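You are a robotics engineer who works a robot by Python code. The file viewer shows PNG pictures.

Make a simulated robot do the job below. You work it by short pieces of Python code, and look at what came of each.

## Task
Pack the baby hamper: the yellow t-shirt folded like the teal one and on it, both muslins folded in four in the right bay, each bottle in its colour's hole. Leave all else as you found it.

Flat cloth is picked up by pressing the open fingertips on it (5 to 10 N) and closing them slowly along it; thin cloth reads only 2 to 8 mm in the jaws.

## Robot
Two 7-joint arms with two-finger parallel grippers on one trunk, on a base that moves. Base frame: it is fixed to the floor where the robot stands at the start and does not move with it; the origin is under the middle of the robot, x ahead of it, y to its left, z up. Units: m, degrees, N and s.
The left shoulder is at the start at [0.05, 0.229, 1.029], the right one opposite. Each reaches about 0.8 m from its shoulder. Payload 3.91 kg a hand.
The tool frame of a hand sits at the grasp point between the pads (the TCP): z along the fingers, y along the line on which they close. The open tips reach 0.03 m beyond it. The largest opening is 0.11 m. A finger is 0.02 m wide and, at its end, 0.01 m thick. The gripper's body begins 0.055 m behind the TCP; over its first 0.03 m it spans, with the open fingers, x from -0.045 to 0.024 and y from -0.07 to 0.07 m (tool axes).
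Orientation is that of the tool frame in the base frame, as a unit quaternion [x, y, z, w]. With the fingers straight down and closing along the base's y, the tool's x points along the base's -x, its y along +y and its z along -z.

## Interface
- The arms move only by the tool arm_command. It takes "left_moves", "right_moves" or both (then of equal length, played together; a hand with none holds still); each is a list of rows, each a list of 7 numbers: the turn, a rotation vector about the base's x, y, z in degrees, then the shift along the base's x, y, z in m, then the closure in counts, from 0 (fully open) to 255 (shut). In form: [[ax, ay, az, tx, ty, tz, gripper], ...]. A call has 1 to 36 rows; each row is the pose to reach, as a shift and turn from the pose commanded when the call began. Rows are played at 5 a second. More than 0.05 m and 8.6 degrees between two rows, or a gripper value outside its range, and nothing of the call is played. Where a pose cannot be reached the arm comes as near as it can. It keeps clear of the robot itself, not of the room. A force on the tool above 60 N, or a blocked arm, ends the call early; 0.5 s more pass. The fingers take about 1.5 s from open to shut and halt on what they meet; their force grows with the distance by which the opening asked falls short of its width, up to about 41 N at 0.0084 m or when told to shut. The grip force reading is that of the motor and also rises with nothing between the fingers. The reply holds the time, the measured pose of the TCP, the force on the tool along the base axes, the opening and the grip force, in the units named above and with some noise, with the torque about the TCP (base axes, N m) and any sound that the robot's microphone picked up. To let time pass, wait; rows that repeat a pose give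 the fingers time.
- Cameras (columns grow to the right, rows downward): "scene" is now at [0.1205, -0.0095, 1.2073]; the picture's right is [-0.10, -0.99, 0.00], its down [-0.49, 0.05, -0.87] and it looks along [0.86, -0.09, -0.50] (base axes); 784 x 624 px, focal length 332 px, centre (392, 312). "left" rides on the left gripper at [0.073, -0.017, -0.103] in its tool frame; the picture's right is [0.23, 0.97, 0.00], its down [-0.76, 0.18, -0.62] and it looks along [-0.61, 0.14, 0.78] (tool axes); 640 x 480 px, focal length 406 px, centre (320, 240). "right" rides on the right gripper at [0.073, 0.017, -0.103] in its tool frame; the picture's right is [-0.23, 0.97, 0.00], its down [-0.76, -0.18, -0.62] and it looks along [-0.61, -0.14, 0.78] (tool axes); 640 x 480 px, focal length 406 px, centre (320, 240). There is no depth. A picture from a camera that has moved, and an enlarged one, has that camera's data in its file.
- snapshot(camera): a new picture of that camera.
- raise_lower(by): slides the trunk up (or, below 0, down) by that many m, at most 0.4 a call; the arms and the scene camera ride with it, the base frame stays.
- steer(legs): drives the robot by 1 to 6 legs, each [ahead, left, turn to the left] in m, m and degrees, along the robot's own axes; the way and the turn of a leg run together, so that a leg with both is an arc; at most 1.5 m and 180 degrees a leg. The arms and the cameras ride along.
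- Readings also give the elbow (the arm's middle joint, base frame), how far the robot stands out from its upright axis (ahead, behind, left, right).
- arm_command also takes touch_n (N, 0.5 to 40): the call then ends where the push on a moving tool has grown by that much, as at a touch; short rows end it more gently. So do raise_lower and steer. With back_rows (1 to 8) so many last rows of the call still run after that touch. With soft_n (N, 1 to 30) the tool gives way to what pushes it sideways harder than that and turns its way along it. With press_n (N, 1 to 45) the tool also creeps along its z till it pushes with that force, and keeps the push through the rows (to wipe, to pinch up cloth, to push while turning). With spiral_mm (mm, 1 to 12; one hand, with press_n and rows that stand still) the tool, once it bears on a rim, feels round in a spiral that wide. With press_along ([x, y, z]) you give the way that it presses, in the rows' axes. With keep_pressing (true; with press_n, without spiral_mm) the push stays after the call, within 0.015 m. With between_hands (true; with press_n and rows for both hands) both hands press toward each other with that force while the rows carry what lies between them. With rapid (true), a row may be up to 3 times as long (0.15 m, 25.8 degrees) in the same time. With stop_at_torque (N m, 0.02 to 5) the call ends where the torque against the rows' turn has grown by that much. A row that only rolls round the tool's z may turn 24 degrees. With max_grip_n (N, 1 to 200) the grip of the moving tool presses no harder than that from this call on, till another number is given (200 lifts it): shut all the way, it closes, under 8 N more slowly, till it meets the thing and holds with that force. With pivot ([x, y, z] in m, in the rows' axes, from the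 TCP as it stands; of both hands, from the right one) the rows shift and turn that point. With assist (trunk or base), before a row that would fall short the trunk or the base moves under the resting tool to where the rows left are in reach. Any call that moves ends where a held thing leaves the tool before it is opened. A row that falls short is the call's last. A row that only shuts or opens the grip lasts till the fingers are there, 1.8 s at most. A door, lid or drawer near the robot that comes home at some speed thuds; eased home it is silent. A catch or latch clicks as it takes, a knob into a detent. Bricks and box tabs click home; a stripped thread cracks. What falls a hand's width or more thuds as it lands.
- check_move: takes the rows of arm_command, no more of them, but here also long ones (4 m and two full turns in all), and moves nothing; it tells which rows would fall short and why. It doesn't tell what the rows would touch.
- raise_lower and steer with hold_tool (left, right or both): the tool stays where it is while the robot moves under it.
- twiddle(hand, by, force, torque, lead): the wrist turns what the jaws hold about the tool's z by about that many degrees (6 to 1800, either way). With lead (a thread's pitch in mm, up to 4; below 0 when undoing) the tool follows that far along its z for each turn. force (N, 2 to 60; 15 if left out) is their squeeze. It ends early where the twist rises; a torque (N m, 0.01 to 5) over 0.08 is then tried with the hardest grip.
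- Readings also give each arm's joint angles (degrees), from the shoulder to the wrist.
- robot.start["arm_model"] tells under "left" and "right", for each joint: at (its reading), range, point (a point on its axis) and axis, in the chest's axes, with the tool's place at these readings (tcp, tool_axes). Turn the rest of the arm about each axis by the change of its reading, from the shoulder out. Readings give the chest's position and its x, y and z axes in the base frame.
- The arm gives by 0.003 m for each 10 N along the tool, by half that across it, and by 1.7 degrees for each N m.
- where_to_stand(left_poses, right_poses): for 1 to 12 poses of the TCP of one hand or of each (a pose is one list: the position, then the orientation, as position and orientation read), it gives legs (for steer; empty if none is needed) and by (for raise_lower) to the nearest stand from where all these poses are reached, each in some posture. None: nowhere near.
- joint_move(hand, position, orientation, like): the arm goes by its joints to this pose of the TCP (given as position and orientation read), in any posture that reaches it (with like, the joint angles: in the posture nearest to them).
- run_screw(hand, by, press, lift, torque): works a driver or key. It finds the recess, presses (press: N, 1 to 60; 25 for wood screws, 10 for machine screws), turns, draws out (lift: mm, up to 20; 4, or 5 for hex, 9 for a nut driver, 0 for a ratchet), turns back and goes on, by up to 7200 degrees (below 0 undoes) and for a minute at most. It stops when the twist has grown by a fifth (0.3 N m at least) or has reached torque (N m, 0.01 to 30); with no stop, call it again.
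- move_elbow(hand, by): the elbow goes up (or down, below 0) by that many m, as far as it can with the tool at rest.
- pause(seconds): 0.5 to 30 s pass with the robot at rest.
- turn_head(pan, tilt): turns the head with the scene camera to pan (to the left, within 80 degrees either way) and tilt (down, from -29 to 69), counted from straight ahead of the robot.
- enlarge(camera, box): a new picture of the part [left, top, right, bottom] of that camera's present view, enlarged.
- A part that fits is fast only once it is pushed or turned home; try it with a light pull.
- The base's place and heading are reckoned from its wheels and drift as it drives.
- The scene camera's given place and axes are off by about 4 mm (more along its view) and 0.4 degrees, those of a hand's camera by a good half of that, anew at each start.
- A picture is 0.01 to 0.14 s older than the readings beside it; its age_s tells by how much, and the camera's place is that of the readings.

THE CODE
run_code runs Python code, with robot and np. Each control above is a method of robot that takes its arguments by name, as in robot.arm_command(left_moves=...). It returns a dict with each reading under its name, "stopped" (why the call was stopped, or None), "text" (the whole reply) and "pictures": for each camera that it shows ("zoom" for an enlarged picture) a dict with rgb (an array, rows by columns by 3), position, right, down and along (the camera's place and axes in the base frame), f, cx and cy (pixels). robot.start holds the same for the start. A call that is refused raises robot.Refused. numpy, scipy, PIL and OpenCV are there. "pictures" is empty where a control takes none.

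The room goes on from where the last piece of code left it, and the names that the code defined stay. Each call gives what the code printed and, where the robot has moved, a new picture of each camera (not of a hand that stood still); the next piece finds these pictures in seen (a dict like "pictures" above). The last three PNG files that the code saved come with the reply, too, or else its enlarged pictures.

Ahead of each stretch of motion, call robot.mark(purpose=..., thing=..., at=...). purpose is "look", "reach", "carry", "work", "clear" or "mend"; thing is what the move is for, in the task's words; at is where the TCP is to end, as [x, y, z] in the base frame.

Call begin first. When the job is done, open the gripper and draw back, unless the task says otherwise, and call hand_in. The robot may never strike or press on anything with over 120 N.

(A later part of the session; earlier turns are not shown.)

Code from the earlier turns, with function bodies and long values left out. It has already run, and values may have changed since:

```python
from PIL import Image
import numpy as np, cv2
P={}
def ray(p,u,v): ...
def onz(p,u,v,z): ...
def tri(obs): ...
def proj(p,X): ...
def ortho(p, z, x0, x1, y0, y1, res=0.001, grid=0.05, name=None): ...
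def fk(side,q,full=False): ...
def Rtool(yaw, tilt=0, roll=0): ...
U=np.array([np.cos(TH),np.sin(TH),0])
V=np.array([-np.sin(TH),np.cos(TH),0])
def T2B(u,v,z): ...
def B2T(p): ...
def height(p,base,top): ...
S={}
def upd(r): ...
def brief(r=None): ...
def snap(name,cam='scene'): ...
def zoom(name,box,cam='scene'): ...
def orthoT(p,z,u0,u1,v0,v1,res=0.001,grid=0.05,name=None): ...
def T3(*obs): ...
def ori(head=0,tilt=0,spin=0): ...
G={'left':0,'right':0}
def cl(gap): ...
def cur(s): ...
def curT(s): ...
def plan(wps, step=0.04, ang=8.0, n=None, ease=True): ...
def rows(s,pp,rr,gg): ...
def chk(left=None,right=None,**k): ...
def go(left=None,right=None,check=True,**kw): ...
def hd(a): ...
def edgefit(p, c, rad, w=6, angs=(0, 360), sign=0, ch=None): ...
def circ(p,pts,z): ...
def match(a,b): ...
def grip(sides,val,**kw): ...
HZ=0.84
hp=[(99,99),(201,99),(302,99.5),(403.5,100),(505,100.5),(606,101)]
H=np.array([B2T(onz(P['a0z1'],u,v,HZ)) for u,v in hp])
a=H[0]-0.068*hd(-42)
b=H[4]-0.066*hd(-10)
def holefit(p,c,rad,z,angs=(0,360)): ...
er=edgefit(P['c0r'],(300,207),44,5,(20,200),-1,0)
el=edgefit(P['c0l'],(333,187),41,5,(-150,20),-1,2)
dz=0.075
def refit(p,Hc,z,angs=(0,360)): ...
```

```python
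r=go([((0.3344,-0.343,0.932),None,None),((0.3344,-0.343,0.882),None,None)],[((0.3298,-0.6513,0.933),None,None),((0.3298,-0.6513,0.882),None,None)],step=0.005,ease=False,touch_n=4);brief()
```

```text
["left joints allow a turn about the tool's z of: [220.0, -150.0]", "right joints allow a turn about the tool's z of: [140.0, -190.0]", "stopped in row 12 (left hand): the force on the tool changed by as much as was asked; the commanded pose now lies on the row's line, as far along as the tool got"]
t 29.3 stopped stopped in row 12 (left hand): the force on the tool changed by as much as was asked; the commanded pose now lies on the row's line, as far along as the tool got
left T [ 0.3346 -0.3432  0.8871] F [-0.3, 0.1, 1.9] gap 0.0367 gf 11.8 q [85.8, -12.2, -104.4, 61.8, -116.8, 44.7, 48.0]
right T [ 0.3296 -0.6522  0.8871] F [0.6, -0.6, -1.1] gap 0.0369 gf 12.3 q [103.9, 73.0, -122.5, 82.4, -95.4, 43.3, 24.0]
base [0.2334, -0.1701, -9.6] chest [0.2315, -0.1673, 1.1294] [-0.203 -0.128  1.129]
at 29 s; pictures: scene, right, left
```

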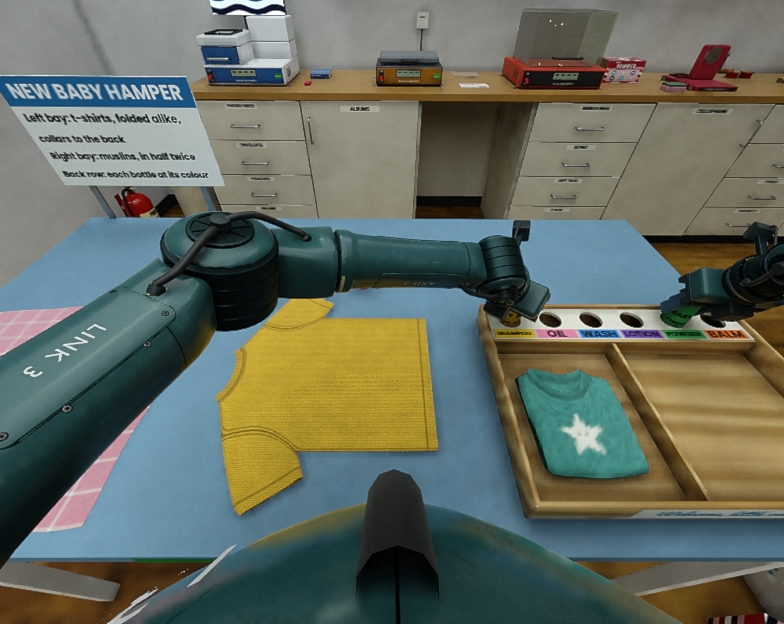

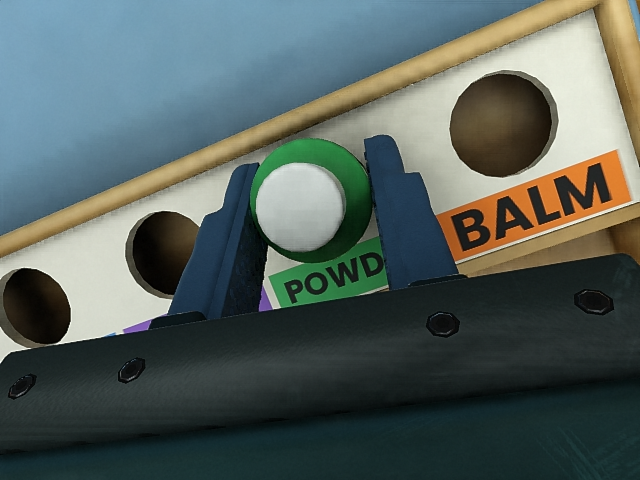

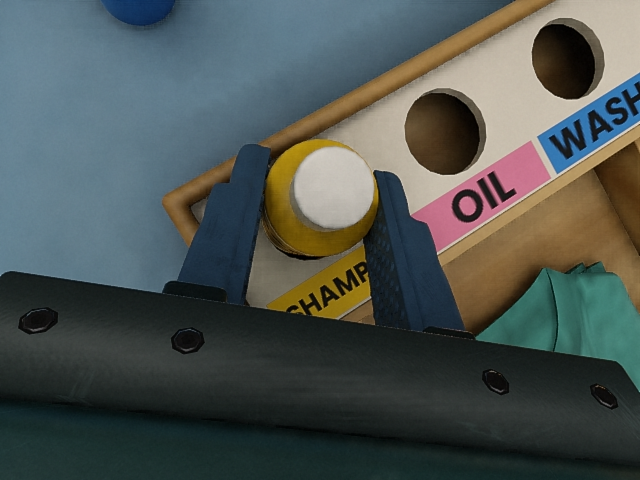

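```python
ZT=0.79
pts=dict(hemN=(650,449),hemF=(618,121),pitN=(298,452),pitF=(367,120),cuffN1=(153,610),cuffN2=(312,516),cuffF1=(316,51),cuffF2=(389,84),shN=(109,417),shF=(217,134),colN=(94,319),colF=(141,206))
for k,uv in pts.items(): print(k,B2T(onz(P['a0z2'],*uv,0.797))[:2])
print('L: col',B2T(onz(P['b0l'],340,216,0.795)),B2T(onz(P['b0l'],361,92,0.795)),'pitF',B2T(onz(P['b0l'],561,31,0.795)),'hemF',B2T(onz(P['c0l'],62,186,0.795)),'pitN',B2T(onz(P['b1l'],620,203,0.795)),B2T(onz(P['b1l'],639,240,0.795)))
print('R: hemF',B2T(onz(P['b0r'],257,10,0.805)))
print('teal',T3(('a0z1',277,224),('c0l',486,169)),T3(('a0z1',447,478),('c0l',620,340)),T3(('a0z1',150,220),('c1l',489,261)))
for k,uv in dict(a=(112,245),b=(150,220),c=(277,224),d=(342,252),e=(447,478),f=(330,494),g=(196,478)).items(): print(k,B2T(onz(P['a0z1'],*uv,0.82))[:2])
orthoT(P['a0'],0.797,-0.05,0.65,-0.6,0.45,name='o.png');
```

```text
hemN [ 0.1089 -0.1974]
hemF [ 0.3754 -0.1991]
pitN [0.1083 0.0088]
pitF [0.3777 0.0053]
cuffN1 [0.0274 0.0677]
cuffN2 [ 0.0728 -0.0059]
cuffF1 [0.4629 0.0622]
cuffF2 [ 0.4201 -0.0076]
shN [0.1299 0.1269]
shF [0.3628 0.1234]
colN [0.1965 0.1605]
colF [0.2903 0.1604]
L: col [0.1979 0.1581 0.795 ] [0.2922 0.1584 0.795 ] pitF [0.3787 0.005  0.795 ] hemF [ 0.3841 -0.1957  0.795 ] pitN [0.1086 0.0089 0.795 ] [0.0848 0.0047 0.795 ]
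R: hemF [ 0.3777 -0.2012  0.805 ]
teal (array([ 0.2448, -0.4574,  0.8014]), [0.0026, 0.0026]) (array([ 0.0751, -0.483 ,  0.8014]), [0.0022, 0.0022]) (array([ 0.2546, -0.4084,  0.8092]), [0.0355, 0.0355])
a [ 0.2166 -0.3321]
b [ 0.2363 -0.3632]
c [ 0.2326 -0.4477]
d [ 0.2104 -0.4813]
e [ 0.0691 -0.472 ]
f [ 0.0614 -0.4059]
g [ 0.0699 -0.3379]
at 29 s; pictures: o.png
```

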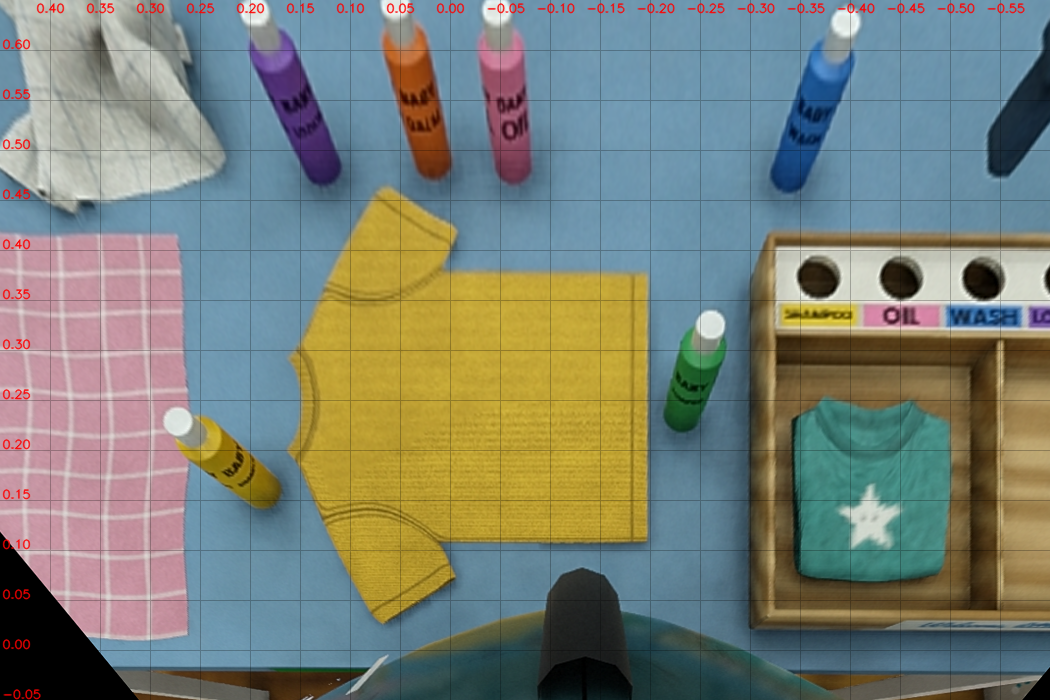

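```python
def tip(u,v,z,o,g=None,d=0.03):
    return (tuple(B2T(T2B(u,v,z)-d*o.apply([0,0,1]))),o,g)
def tipT(s):
    p,r=cur(s);return B2T(p+0.03*r.apply([0,0,1]))
robot.mark(purpose='clear',thing='yellow and green bottles',at=T2B(0.33,-0.65,0.96).tolist())
grip(['left','right'],cl(0.053))
l=curT('left');rr=curT('right')
oL=ori(0,0,180);oR=ori(0,20,180)
Lw=[((l[0]-0.005,l[1]+0.005,0.955),None,None),((0.22,-0.12,0.96),ori(-25,22,180),None),tip(0.058,0.053,0.835,oL,cl(0.038))]
Rw=[((rr[0]-0.005,rr[1],0.955),None,None),((0.21,-0.46,0.97),ori(0,25,180),None),tip(0.116,-0.172,0.835,oR,cl(0.036))]
Lw.insert(2,tip(0.085,0.03,0.875,ori(0,3,180),cl(0.04)));Rw.insert(2,tip(0.125,-0.23,0.89,oR,cl(0.04)))
t=chk(Lw,Rw)
def arc(u0,u1,v0,v1,z0,z1,h,t0,t1,n=6,head=0,spin=180):
    o=[]
    for k in range(1,n+1):
        a=np.pi*k/n;f=(1-np.cos(a))/2
        o.append(tip(u0+(u1-u0)*f,v0+(v1-v0)*k/n,z0+(z1-z0)*k/n+h*np.sin(a),ori(head,t0+(t1-t0)*k/n,spin)))
    return o
chk(Lw+[tip(0.058,0.053,0.79,oL)]+arc(0.058,0.28,0.053,0.053,0.79,0.812,0.08,0,-35),Rw+[tip(0.116,-0.16,0.79,oR)]+arc(0.116,0.218,-0.16,-0.17,0.79,0.812,0.035,20,-50))
```

```text
rows 19 every row is in reach
rows 30 every row is in reach
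at 30 s; pictures: scene, right, left
```

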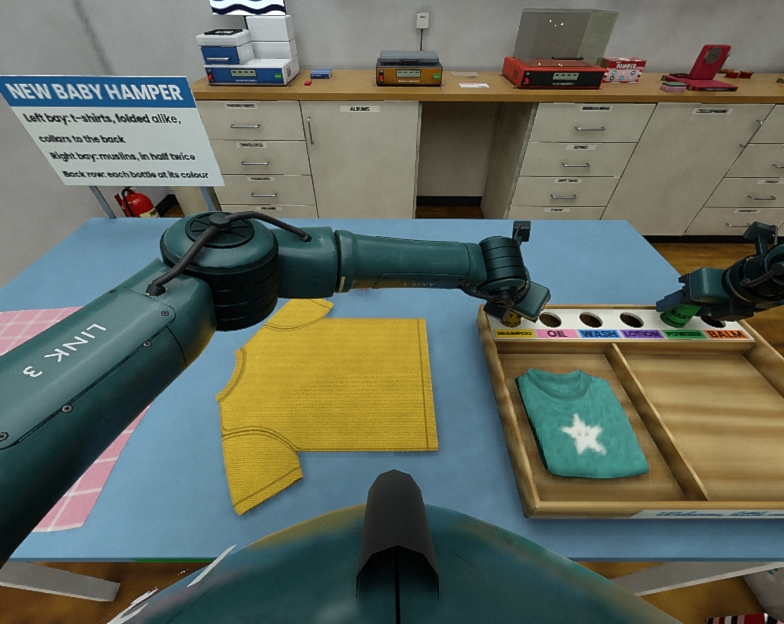

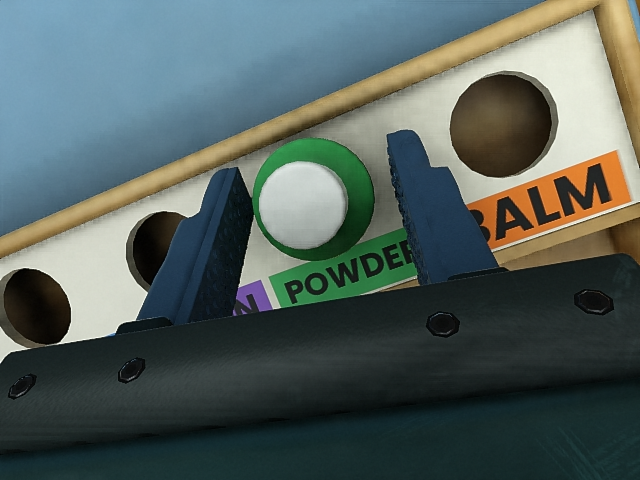

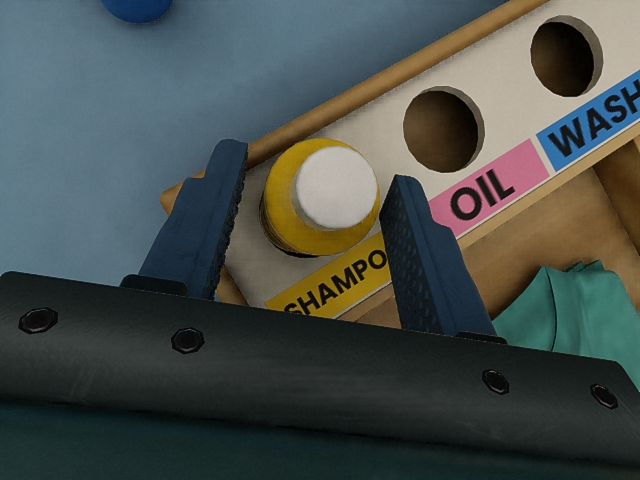

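```python
robot.mark(purpose='reach',thing='yellow t-shirt',at=T2B(0.116,-0.172,0.82).tolist())
go(Lw,Rw);brief()
snap('d0l','left');snap('d0r','right');snap('d0')
print(tipT('left'),tipT('right'))
def fingers(s,z=None):
    p,r=cur(s);g=S[s+'_finger_gap'];o=[]
    for sg in (-1,1):
        c=[p+r.apply([x,sg*(g/2+y),0.03]) for x,y in ((-0.01,0),(0.01,0),(0.01,0.01),(-0.01,0.01))]
        o.append(B2T(np.array(c)))
    return o
def view(k,z,u0,u1,v0,v1,res=0.0005,name='o.png',sides=(),grid=0.02):
    im=orthoT(P[k],z,u0,u1,v0,v1,res,grid)
    for s in sides:
        for f in fingers(s):
            cv2.polylines(im,[np.array([[(v1-b)/res,(u1-a)/res] for a,b,_ in f]).round().astype(np.int32)],True,(255,0,0),1)
    if name:Image.fromarray(im).save(name)
    return im
a=view('d0l',0.795,-0.02,0.2,-0.06,0.17,0.0004,None,['left']);b=view('d0r',0.803,0.02,0.24,-0.28,-0.05,0.0004,None,['right'])
h=min(len(a),len(b));Image.fromarray(np.hstack([a[:h],b[:h]])).save('o.png')
```

```text
["left joints allow a turn about the tool's z of: [270.0, -80.0]", "right joints allow a turn about the tool's z of: [80.0, -250.0]"]
t 34.3 stopped None
left T [0.0582 0.0534 0.8657] F [0.2, -0.3, 0.3] gap 0.0395 gf 0.0 q [93.8, 54.9, -114.7, 143.8, -106.4, 75.6, 91.0]
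right T [ 0.1053 -0.1713  0.8628] F [0.6, -0.2, -0.2] gap 0.0351 gf 0.2 q [95.1, 16.5, -114.7, 132.2, -120.5, 79.7, 121.4]
base [0.2334, -0.1701, -9.6] chest [0.2317, -0.1674, 1.1309] [-0.202 -0.128  1.131]
[0.0581 0.0534 0.8357] [ 0.1156 -0.1714  0.8346]
at 34 s; pictures: scene, right, left, o.png
```

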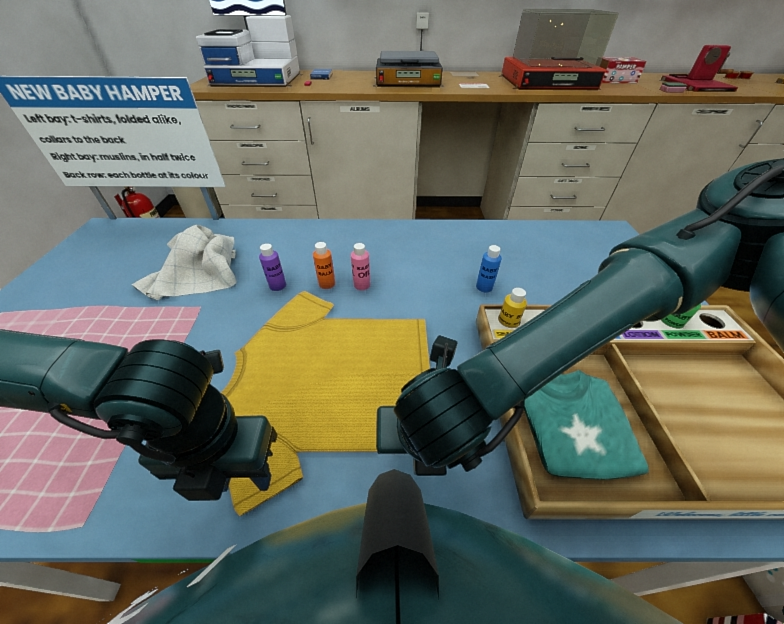

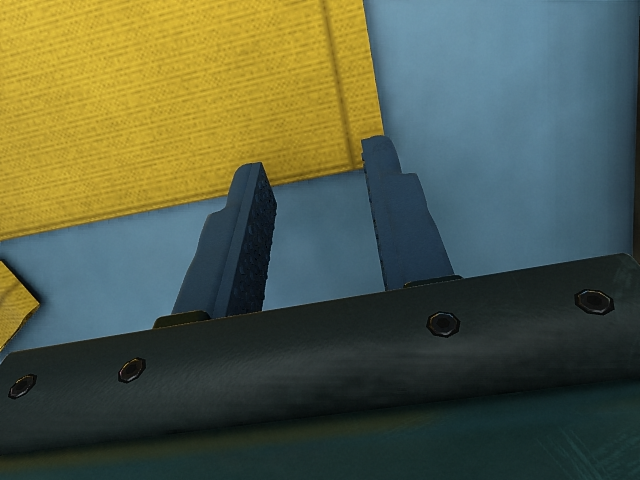

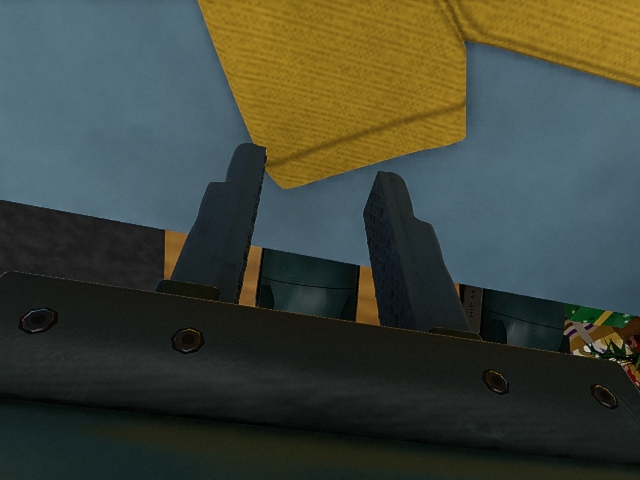

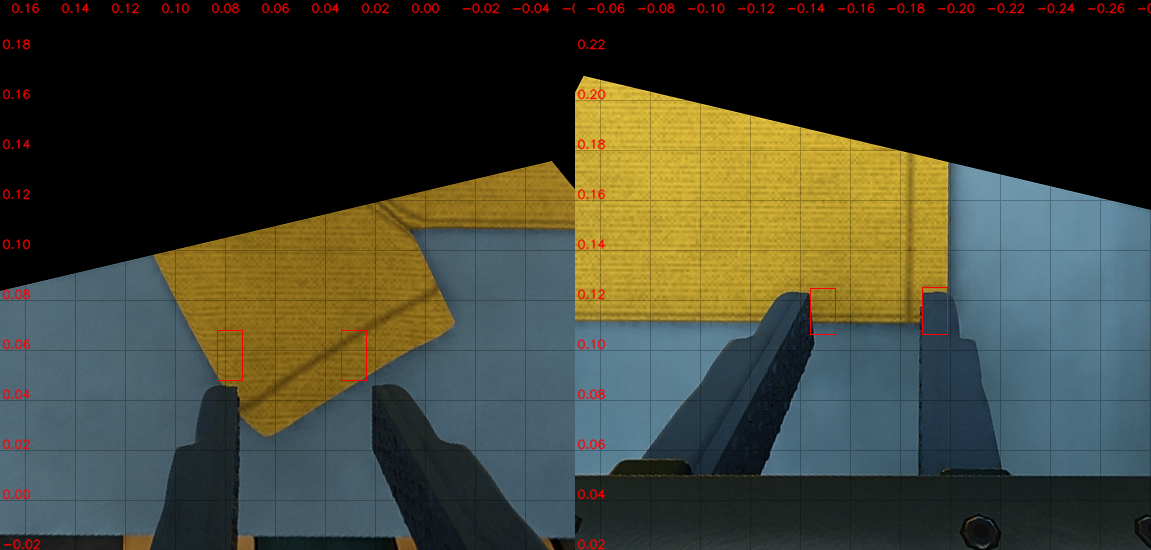

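```python
go([tip(0.058,0.052,0.803,oL)],[tip(0.127,-0.170,0.813,oR)],step=0.015)
def press(sides,f=7,n=5,along=[0,0,-1],**kw):
    r=upd(robot.arm_command(**{s+'_moves':[[0,0,0,0,0,0,G[s]]]*n for s in sides},press_n=f,press_along=along,**kw))
    print([l for l in r['text'].split('\n') if not l.startswith(('time','left_','right_','trunk','robot x','stands','chest','head','left joints','right joints'))])
    return r
press(['left','right'],7,5,keep_pressing=True,max_grip_n=200);brief();print(tipT('left'),tipT('right'))
```

```text
["left joints allow a turn about the tool's z of: [270.0, -80.0]", "right joints allow a turn about the tool's z of: [90.0, -210.0]"]
[]
t 37.1 stopped None
left T [0.058  0.0519 0.8288] F [0.5, 0.9, 7.8] gap 0.0374 gf 0.0 q [87.7, 53.1, -117.5, 140.8, -114.4, 73.0, 92.1]
right T [ 0.1174 -0.1698  0.8346] F [0.8, -1.3, 8.2] gap 0.0351 gf 0.1 q [91.6, 16.1, -117.5, 128.1, -125.0, 77.6, 120.0]
base [0.2334, -0.1701, -9.6] chest [0.2309, -0.1672, 1.131] [-0.203 -0.128  1.131]
[0.058  0.0519 0.7988] [ 0.1278 -0.17    0.8065]
at 37 s; pictures: scene, right, left
```

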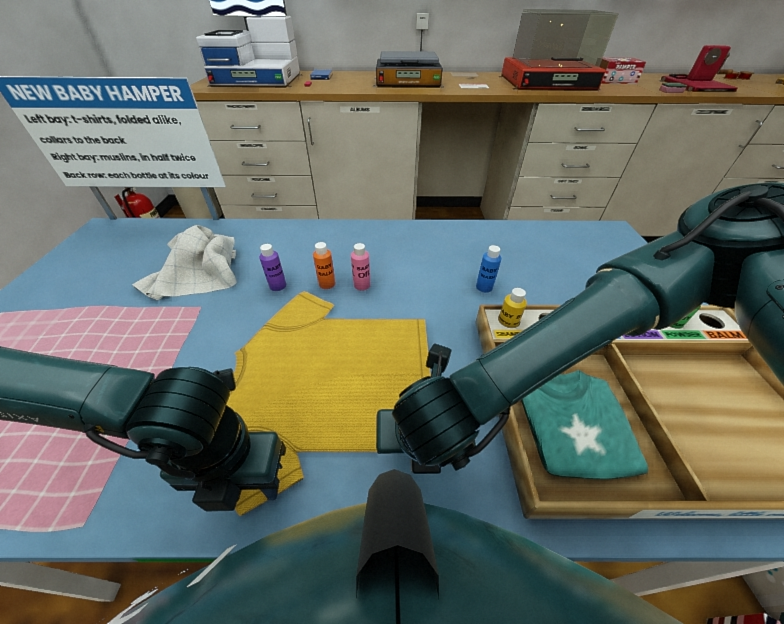

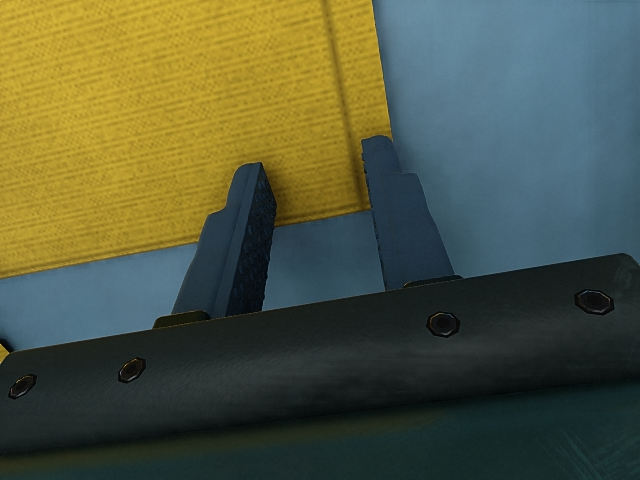

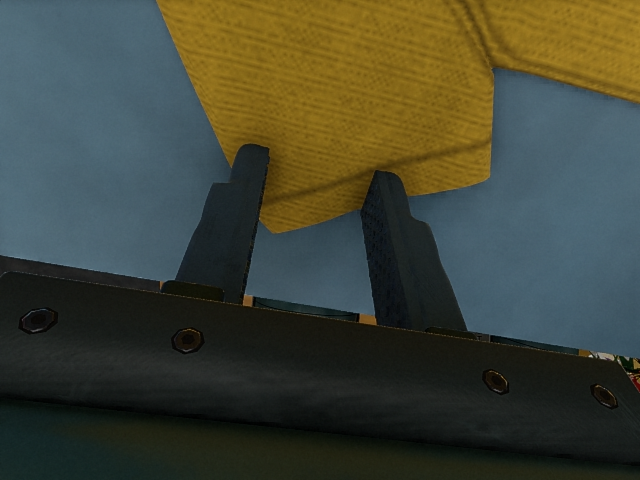

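```python
def pinch(shifts,f=7,n=7,along=[0,0,-1],end=255,**kw):
    mv={}
    for s,sh in shifts.items():
        d=sh[0]*U+sh[1]*V
        mv[s+'_moves']=[[0,0,0,*[float(x) for x in d*min(1,k/n)],float(G[s]+(end-G[s])*min(1,k/n))] for k in range(1,n+3)]
    r=upd(robot.arm_command(**mv,press_n=f,press_along=along,**kw))
    for s in shifts:G[s]=end
    print([l for l in r['text'].split('\n') if not l.startswith(('time','left_','right_','trunk','robot x','stands','chest','head','left joints','right joints'))])
    return r
robot.mark(purpose='work',thing='yellow t-shirt',at=T2B(0.24,-0.17,0.83).tolist())
pinch({'left':(0,0),'right':(0,0.011)});brief();print(tipT('left'),tipT('right'))
```

```text
[]
t 39.1 stopped None
left T [0.0579 0.0514 0.8289] F [0.2, -1.2, 9.0] gap 0.0034 gf 41.0 q [87.5, 53.3, -117.4, 140.9, -114.7, 73.0, 92.0]
right T [ 0.1166 -0.1592  0.8348] F [0.1, -1.9, 6.8] gap 0.0031 gf 40.9 q [91.0, 14.2, -116.6, 126.8, -124.3, 78.3, 120.1]
base [0.2334, -0.1701, -9.6] chest [0.2308, -0.1675, 1.1309] [-0.203 -0.128  1.131]
[0.0581 0.0513 0.7989] [ 0.127  -0.1594  0.8067]
at 39 s; pictures: scene, right, left
```

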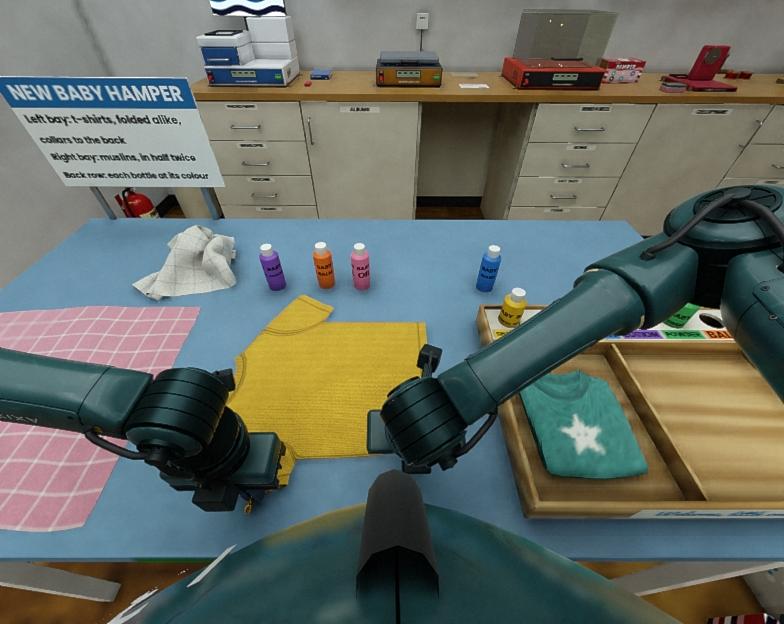

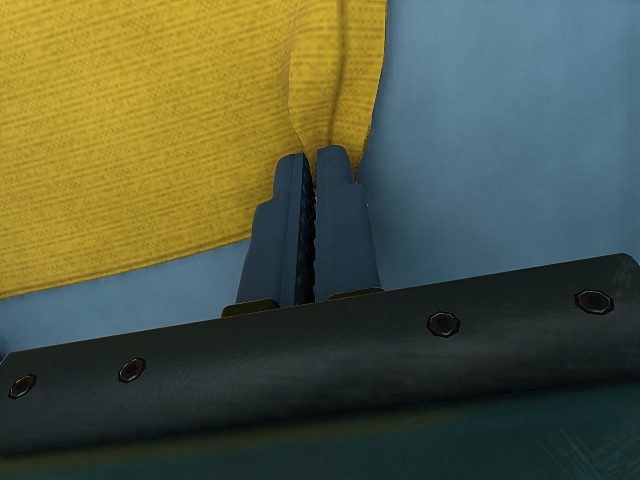

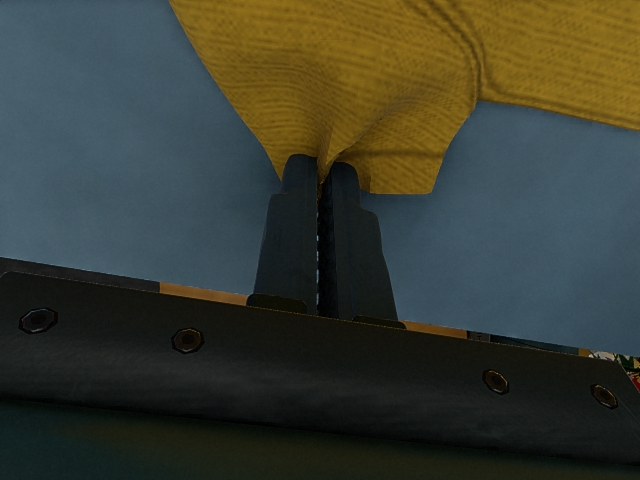

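```python
P['d1']=seen['scene']
view('d1',0.80,-0.02,0.52,-0.3,0.3,0.0007,'o1.png',grid=0.05)
aL=arc(0.058,0.272,0.051,0.051,0.80,0.818,0.075,0,-35,n=8);aR=arc(0.127,0.208,-0.159,-0.172,0.807,0.818,0.034,20,-50,n=8)
go(aL[:5],aR[:5],step=0.02,ang=6);brief();print(tipT('left'),tipT('right'))
```

```text
["left joints allow a turn about the tool's z of: [230.0, -130.0]", "right joints allow a turn about the tool's z of: [130.0, -240.0]"]
t 42.9 stopped None
left T [0.2179 0.0511 0.9055] F [0.1, -0.5, -0.9] gap 0.0034 gf 40.5 q [94.5, 38.7, -105.1, 93.6, -69.2, 91.0, 52.9]
right T [ 0.196  -0.1659  0.8706] F [-0.4, 1.0, 0.2] gap 0.0031 gf 40.8 q [87.2, 17.3, -101.6, 85.8, -69.7, 86.4, 65.4]
base [0.2334, -0.1701, -9.6] chest [0.2317, -0.1673, 1.1297] [-0.202 -0.128  1.13 ]
[0.2065 0.0512 0.8778] [ 0.1839 -0.1657  0.8431]
at 43 s; pictures: scene, right, left, o1.png
```

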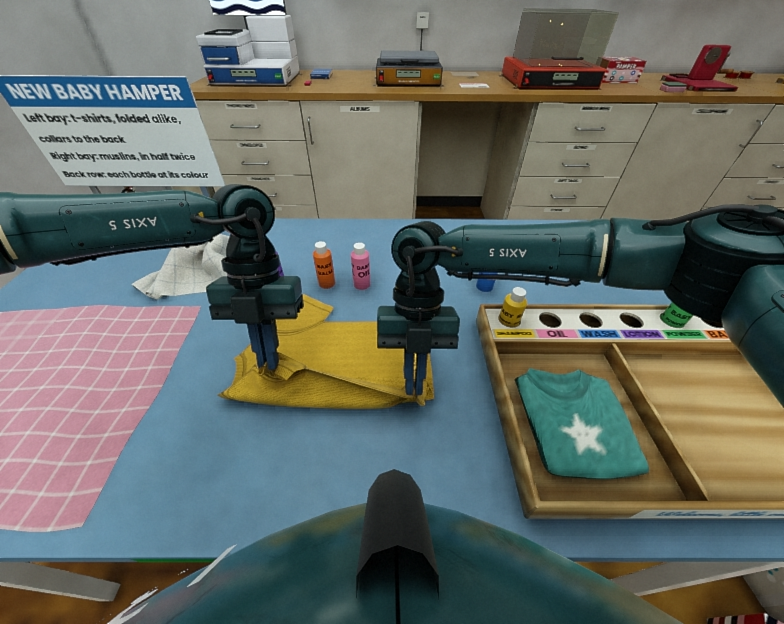

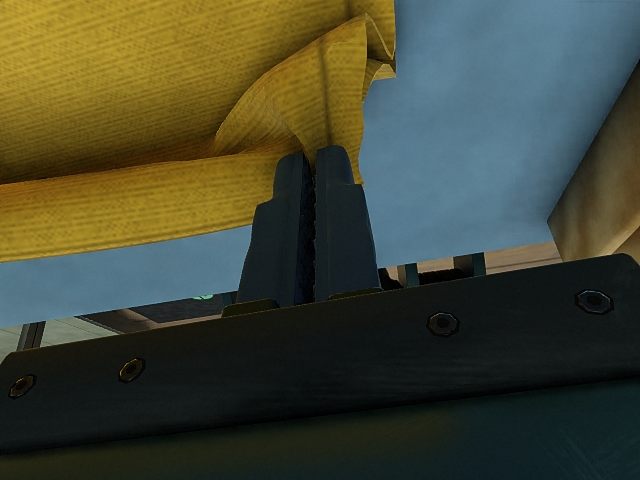

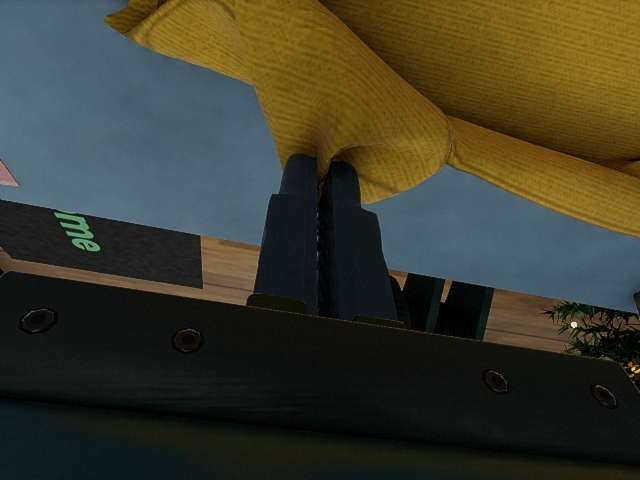

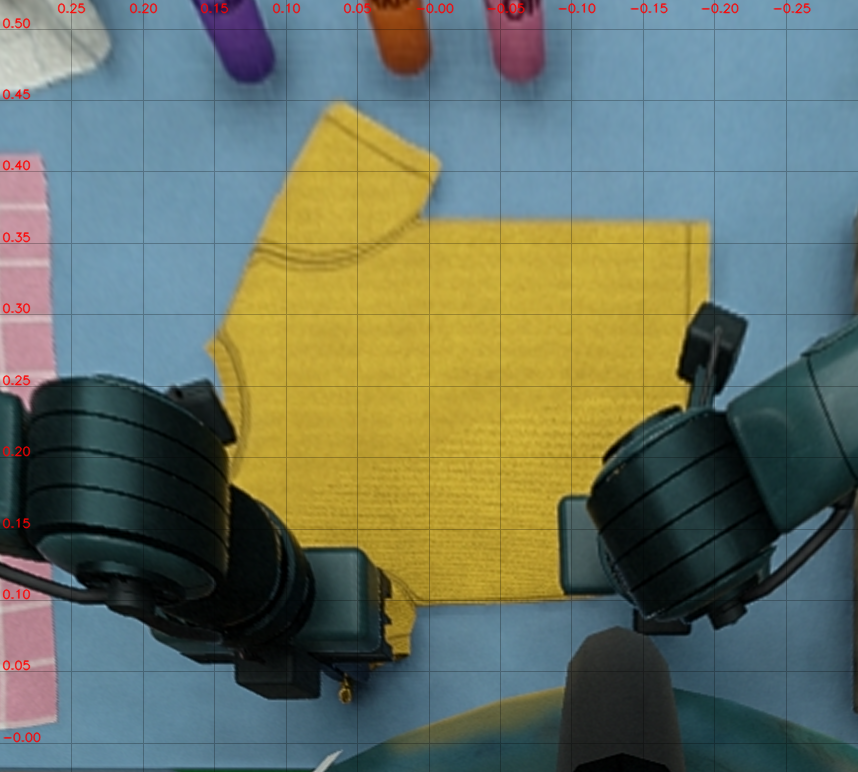

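```python
zoom('d2z',[200,280,460,440]);
view('d2z',0.80,0.1,0.5,-0.26,0.22,0.0006,'o1.png',grid=0.05);
```

```text
at 43 s; pictures: o1.png
```

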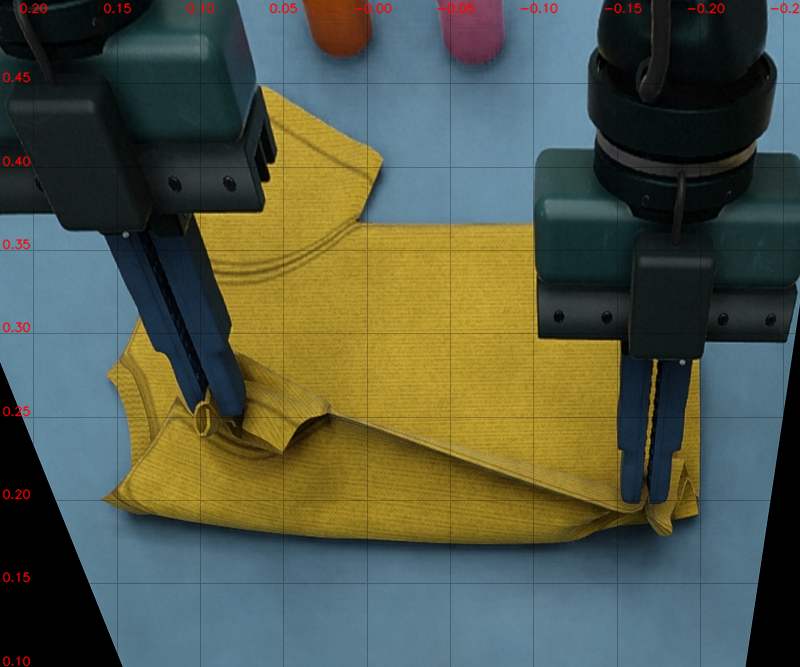

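```python
Image.fromarray(P['d2z']['rgb']).save('z.png')
```

```text
at 43 s; pictures: z.png
```

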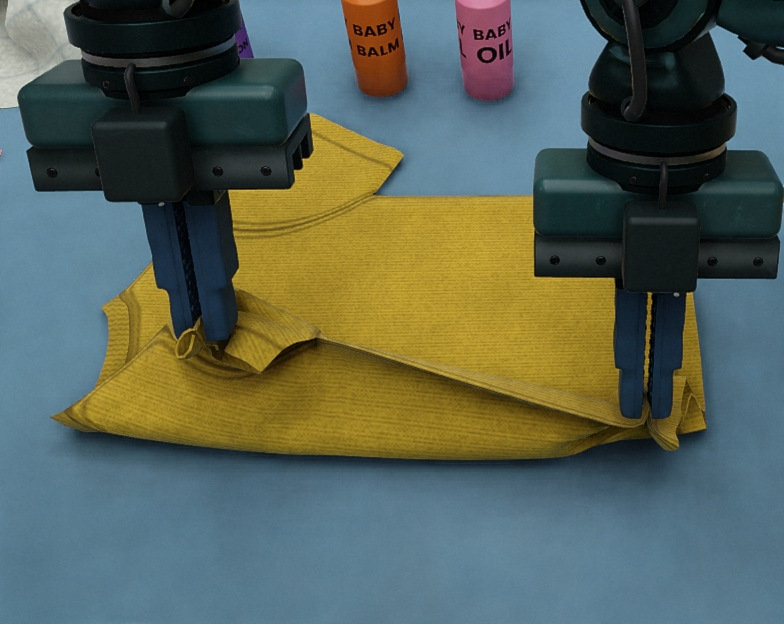

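```python
go([tip(0.235,0.051,0.853,ori(0,-32,180)),tip(0.248,0.051,0.822,ori(0,-42,180))],[tip(0.193,-0.169,0.833,ori(0,-38,180)),tip(0.196,-0.172,0.820,ori(0,-50,180))],step=0.02,ang=6);brief();print(tipT('left'),tipT('right'))
zoom('d3z',[200,280,460,440]);
view('d3z',0.805,0.1,0.5,-0.26,0.22,0.0006,'o1.png',grid=0.05);
```

```text
["left joints allow a turn about the tool's z of: [200.0, -150.0]", "right joints allow a turn about the tool's z of: [140.0, -220.0]"]
t 45.1 stopped None
left T [0.2674 0.0516 0.8444] F [-0.2, -0.7, -0.9] gap 0.0034 gf 41.5 q [82.4, 20.1, -106.6, 52.4, -61.9, 106.0, 31.9]
right T [ 0.2184 -0.1728  0.8392] F [-0.3, 2.6, 0.8] gap 0.0031 gf 40.4 q [76.6, 3.7, -101.3, 47.0, -56.8, 108.7, 45.2]
base [0.2334, -0.1701, -9.6] chest [0.2316, -0.1672, 1.1297] [-0.202 -0.128  1.13 ]
[0.2475 0.0516 0.822 ] [ 0.1953 -0.1726  0.8201]
at 45 s; pictures: scene, right, left, o1.png
```

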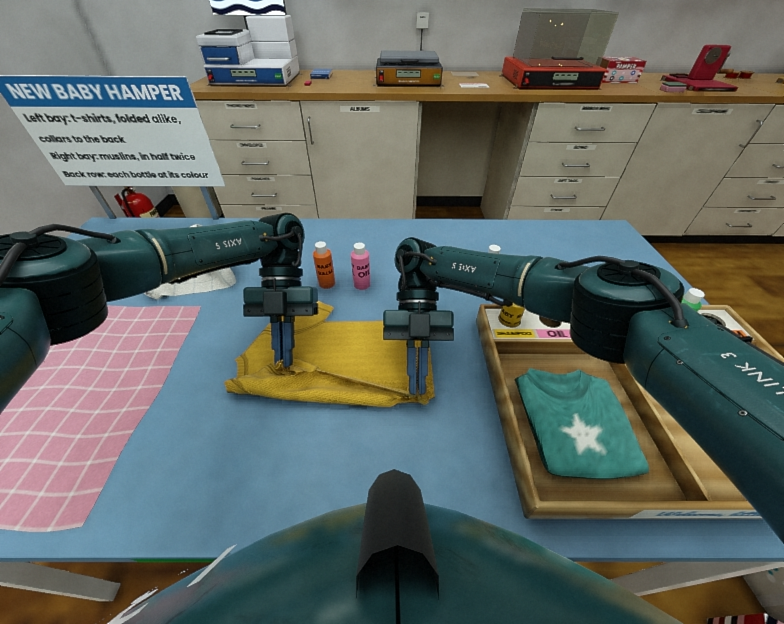

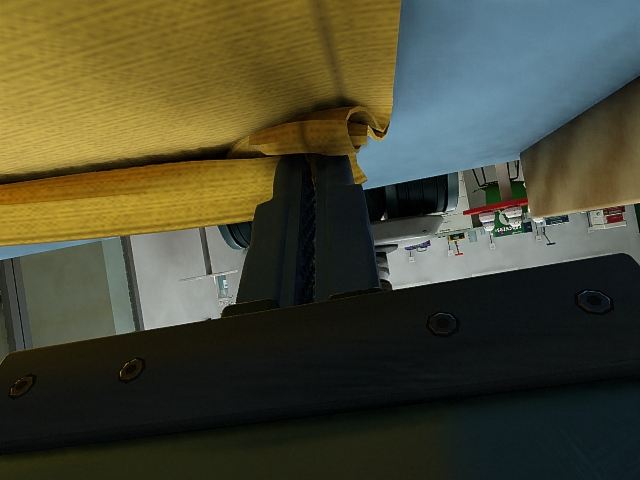

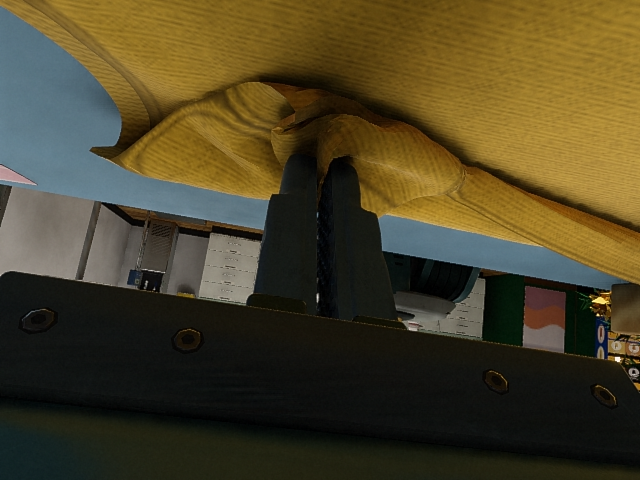

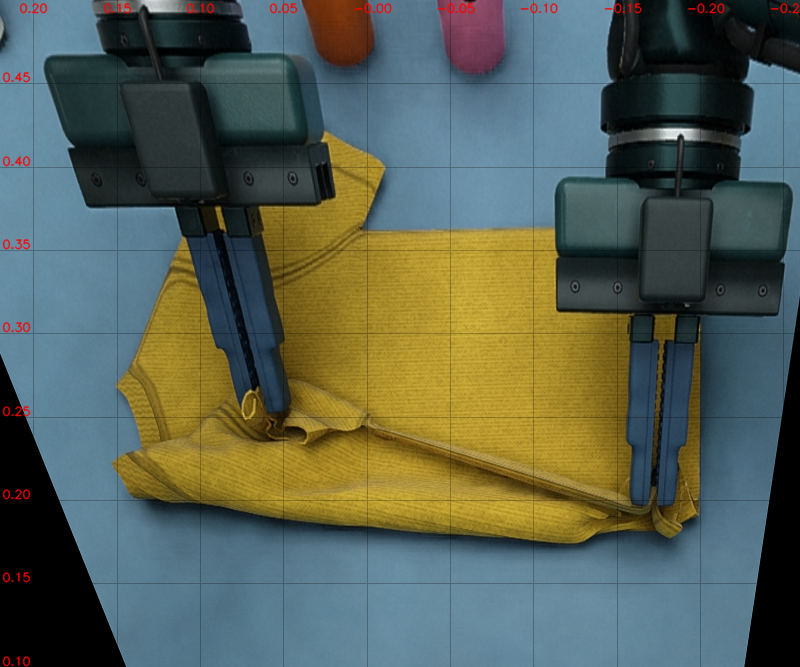

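```python
robot.mark(purpose='mend',thing='yellow t-shirt',at=T2B(0.18,-0.172,0.86).tolist())
o5=ori(0,-50,180)
go([tip(0.215,0.053,0.885,ori(0,-47,180)),tip(0.178,0.056,0.915,o5),tip(0.152,0.056,0.895,o5),tip(0.165,0.056,0.878,o5)],
   [tip(0.188,-0.172,0.848,o5),tip(0.168,-0.172,0.864,o5),tip(0.145,-0.172,0.848,o5),tip(0.152,-0.172,0.838,o5)],step=0.02,ang=6);brief();print(tipT('left'),tipT('right'))
zoom('d4z',[200,280,460,460]);Image.fromarray(P['d4z']['rgb']).save('z.png')
view('d4z',0.805,0.1,0.5,-0.26,0.22,0.0006,'o1.png',grid=0.05);
```

```text
["left joints allow a turn about the tool's z of: [220.0, -140.0]", "right joints allow a turn about the tool's z of: [140.0, -230.0]"]
t 47.5 stopped None
left T [0.1883 0.056  0.8972] F [0.2, -0.3, -1.6] gap 0.0034 gf 40.9 q [92.3, 30.4, -114.6, 77.8, -48.1, 104.9, 43.2]
right T [ 0.1747 -0.1722  0.8576] F [-0.9, 1.9, 0.3] gap 0.0031 gf 40.8 q [79.1, 11.6, -101.0, 67.4, -54.1, 102.7, 55.7]
base [0.2334, -0.1701, -9.6] chest [0.2316, -0.1673, 1.1272] [-0.202 -0.128  1.127]
[0.1652 0.0562 0.8781] [ 0.1519 -0.1724  0.8382]
at 48 s; pictures: scene, right, left, z.png, o1.png
```

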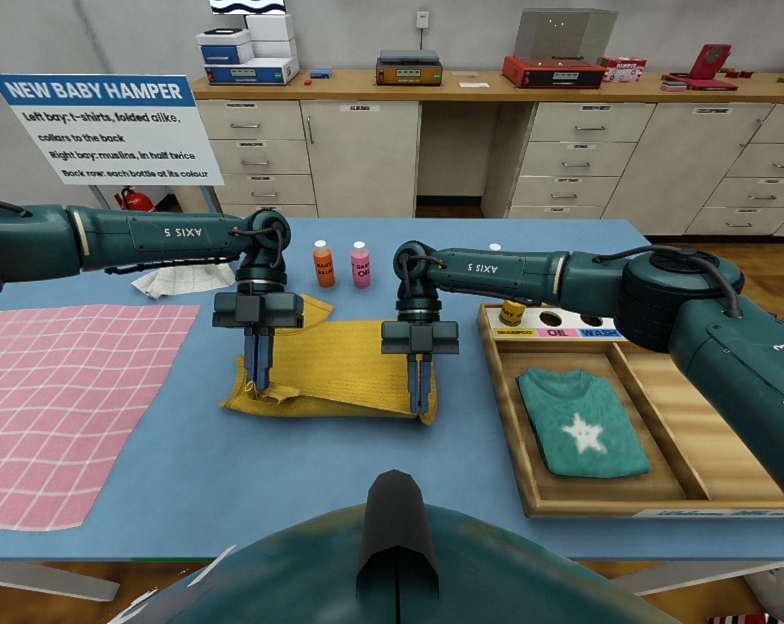

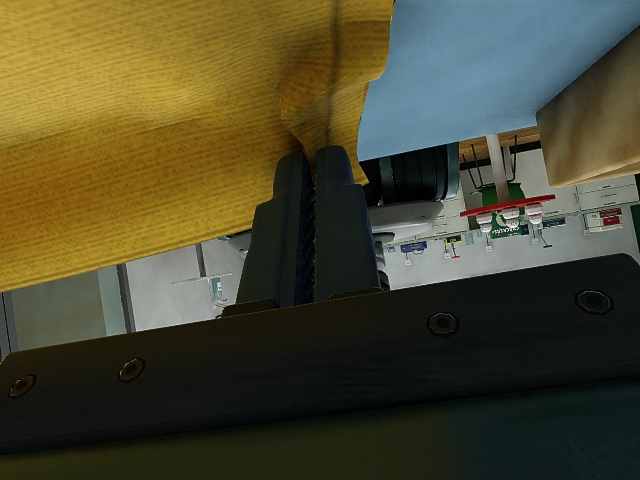

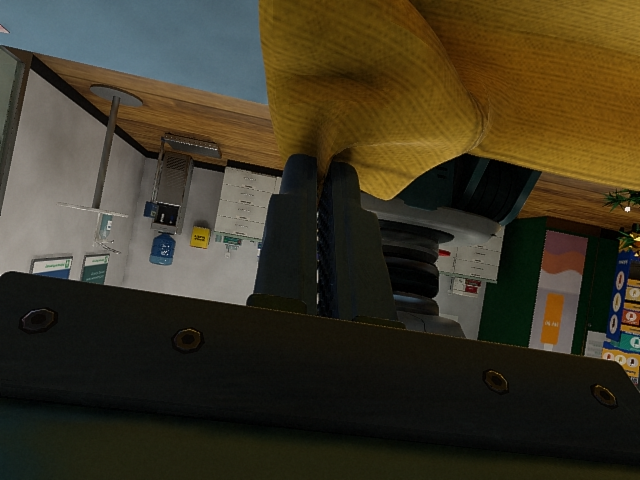

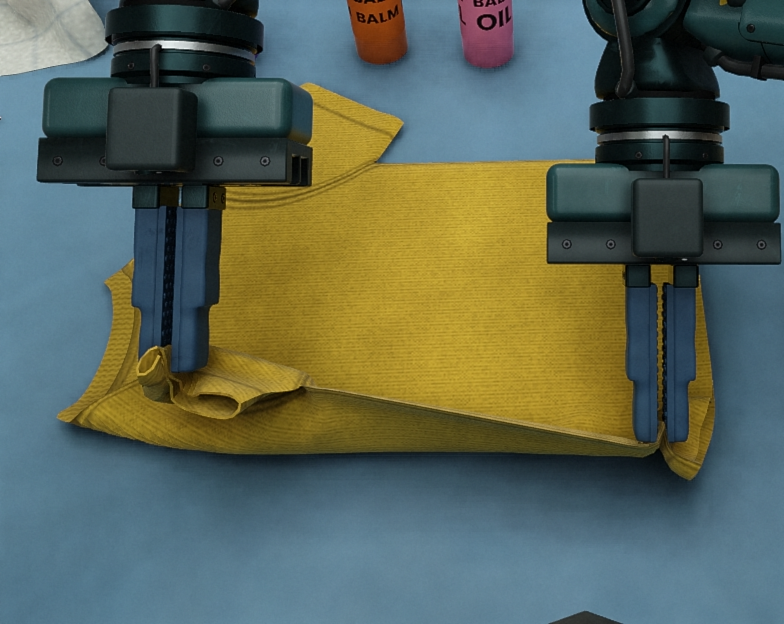

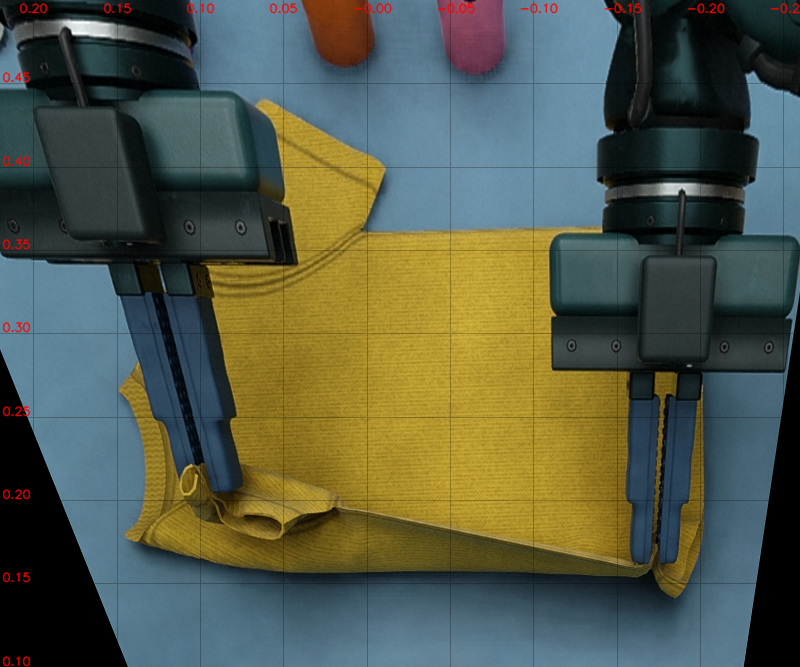

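```python
robot.mark(purpose='work',thing='yellow t-shirt',at=T2B(0.25,0.056,0.93).tolist())
go([tip(0.188,0.056,0.872,o5)],[tip(0.172,-0.172,0.832,o5)],step=0.015)
go([tip(0.192,0.056,0.874,o5,cl(0.015)),tip(0.215,0.056,0.90,o5,cl(0.03)),tip(0.24,0.056,0.935,ori(0,-40,180),cl(0.04))],None,ease=False,n=3);brief()
zoom('d5z',[200,280,460,460]);Image.fromarray(P['d5z']['rgb']).save('z.png')
view('d5z',0.805,0.1,0.5,-0.26,0.22,0.0006,'o1.png',grid=0.05);
```

```text
["left joints allow a turn about the tool's z of: [210.0, -140.0]", "right joints allow a turn about the tool's z of: [140.0, -220.0]"]
["left joints allow a turn about the tool's z of: [210.0, -140.0]"]
t 50.1 stopped None
left T [0.2593 0.0563 0.9577] F [0.4, 0.4, -1.5] gap 0.0406 gf 0.1 q [98.5, 25.9, -111.2, 65.4, -51.2, 109.8, 38.7]
right T [ 0.1958 -0.1718  0.8503] F [-1.2, 1.2, 0.5] gap 0.0031 gf 40.7 q [78.4, 8.3, -101.3, 58.8, -54.7, 105.6, 51.3]
base [0.2334, -0.1701, -9.6] chest [0.2318, -0.1673, 1.1271] [-0.202 -0.128  1.127]
at 50 s; pictures: scene, right, left, z.png, o1.png
```

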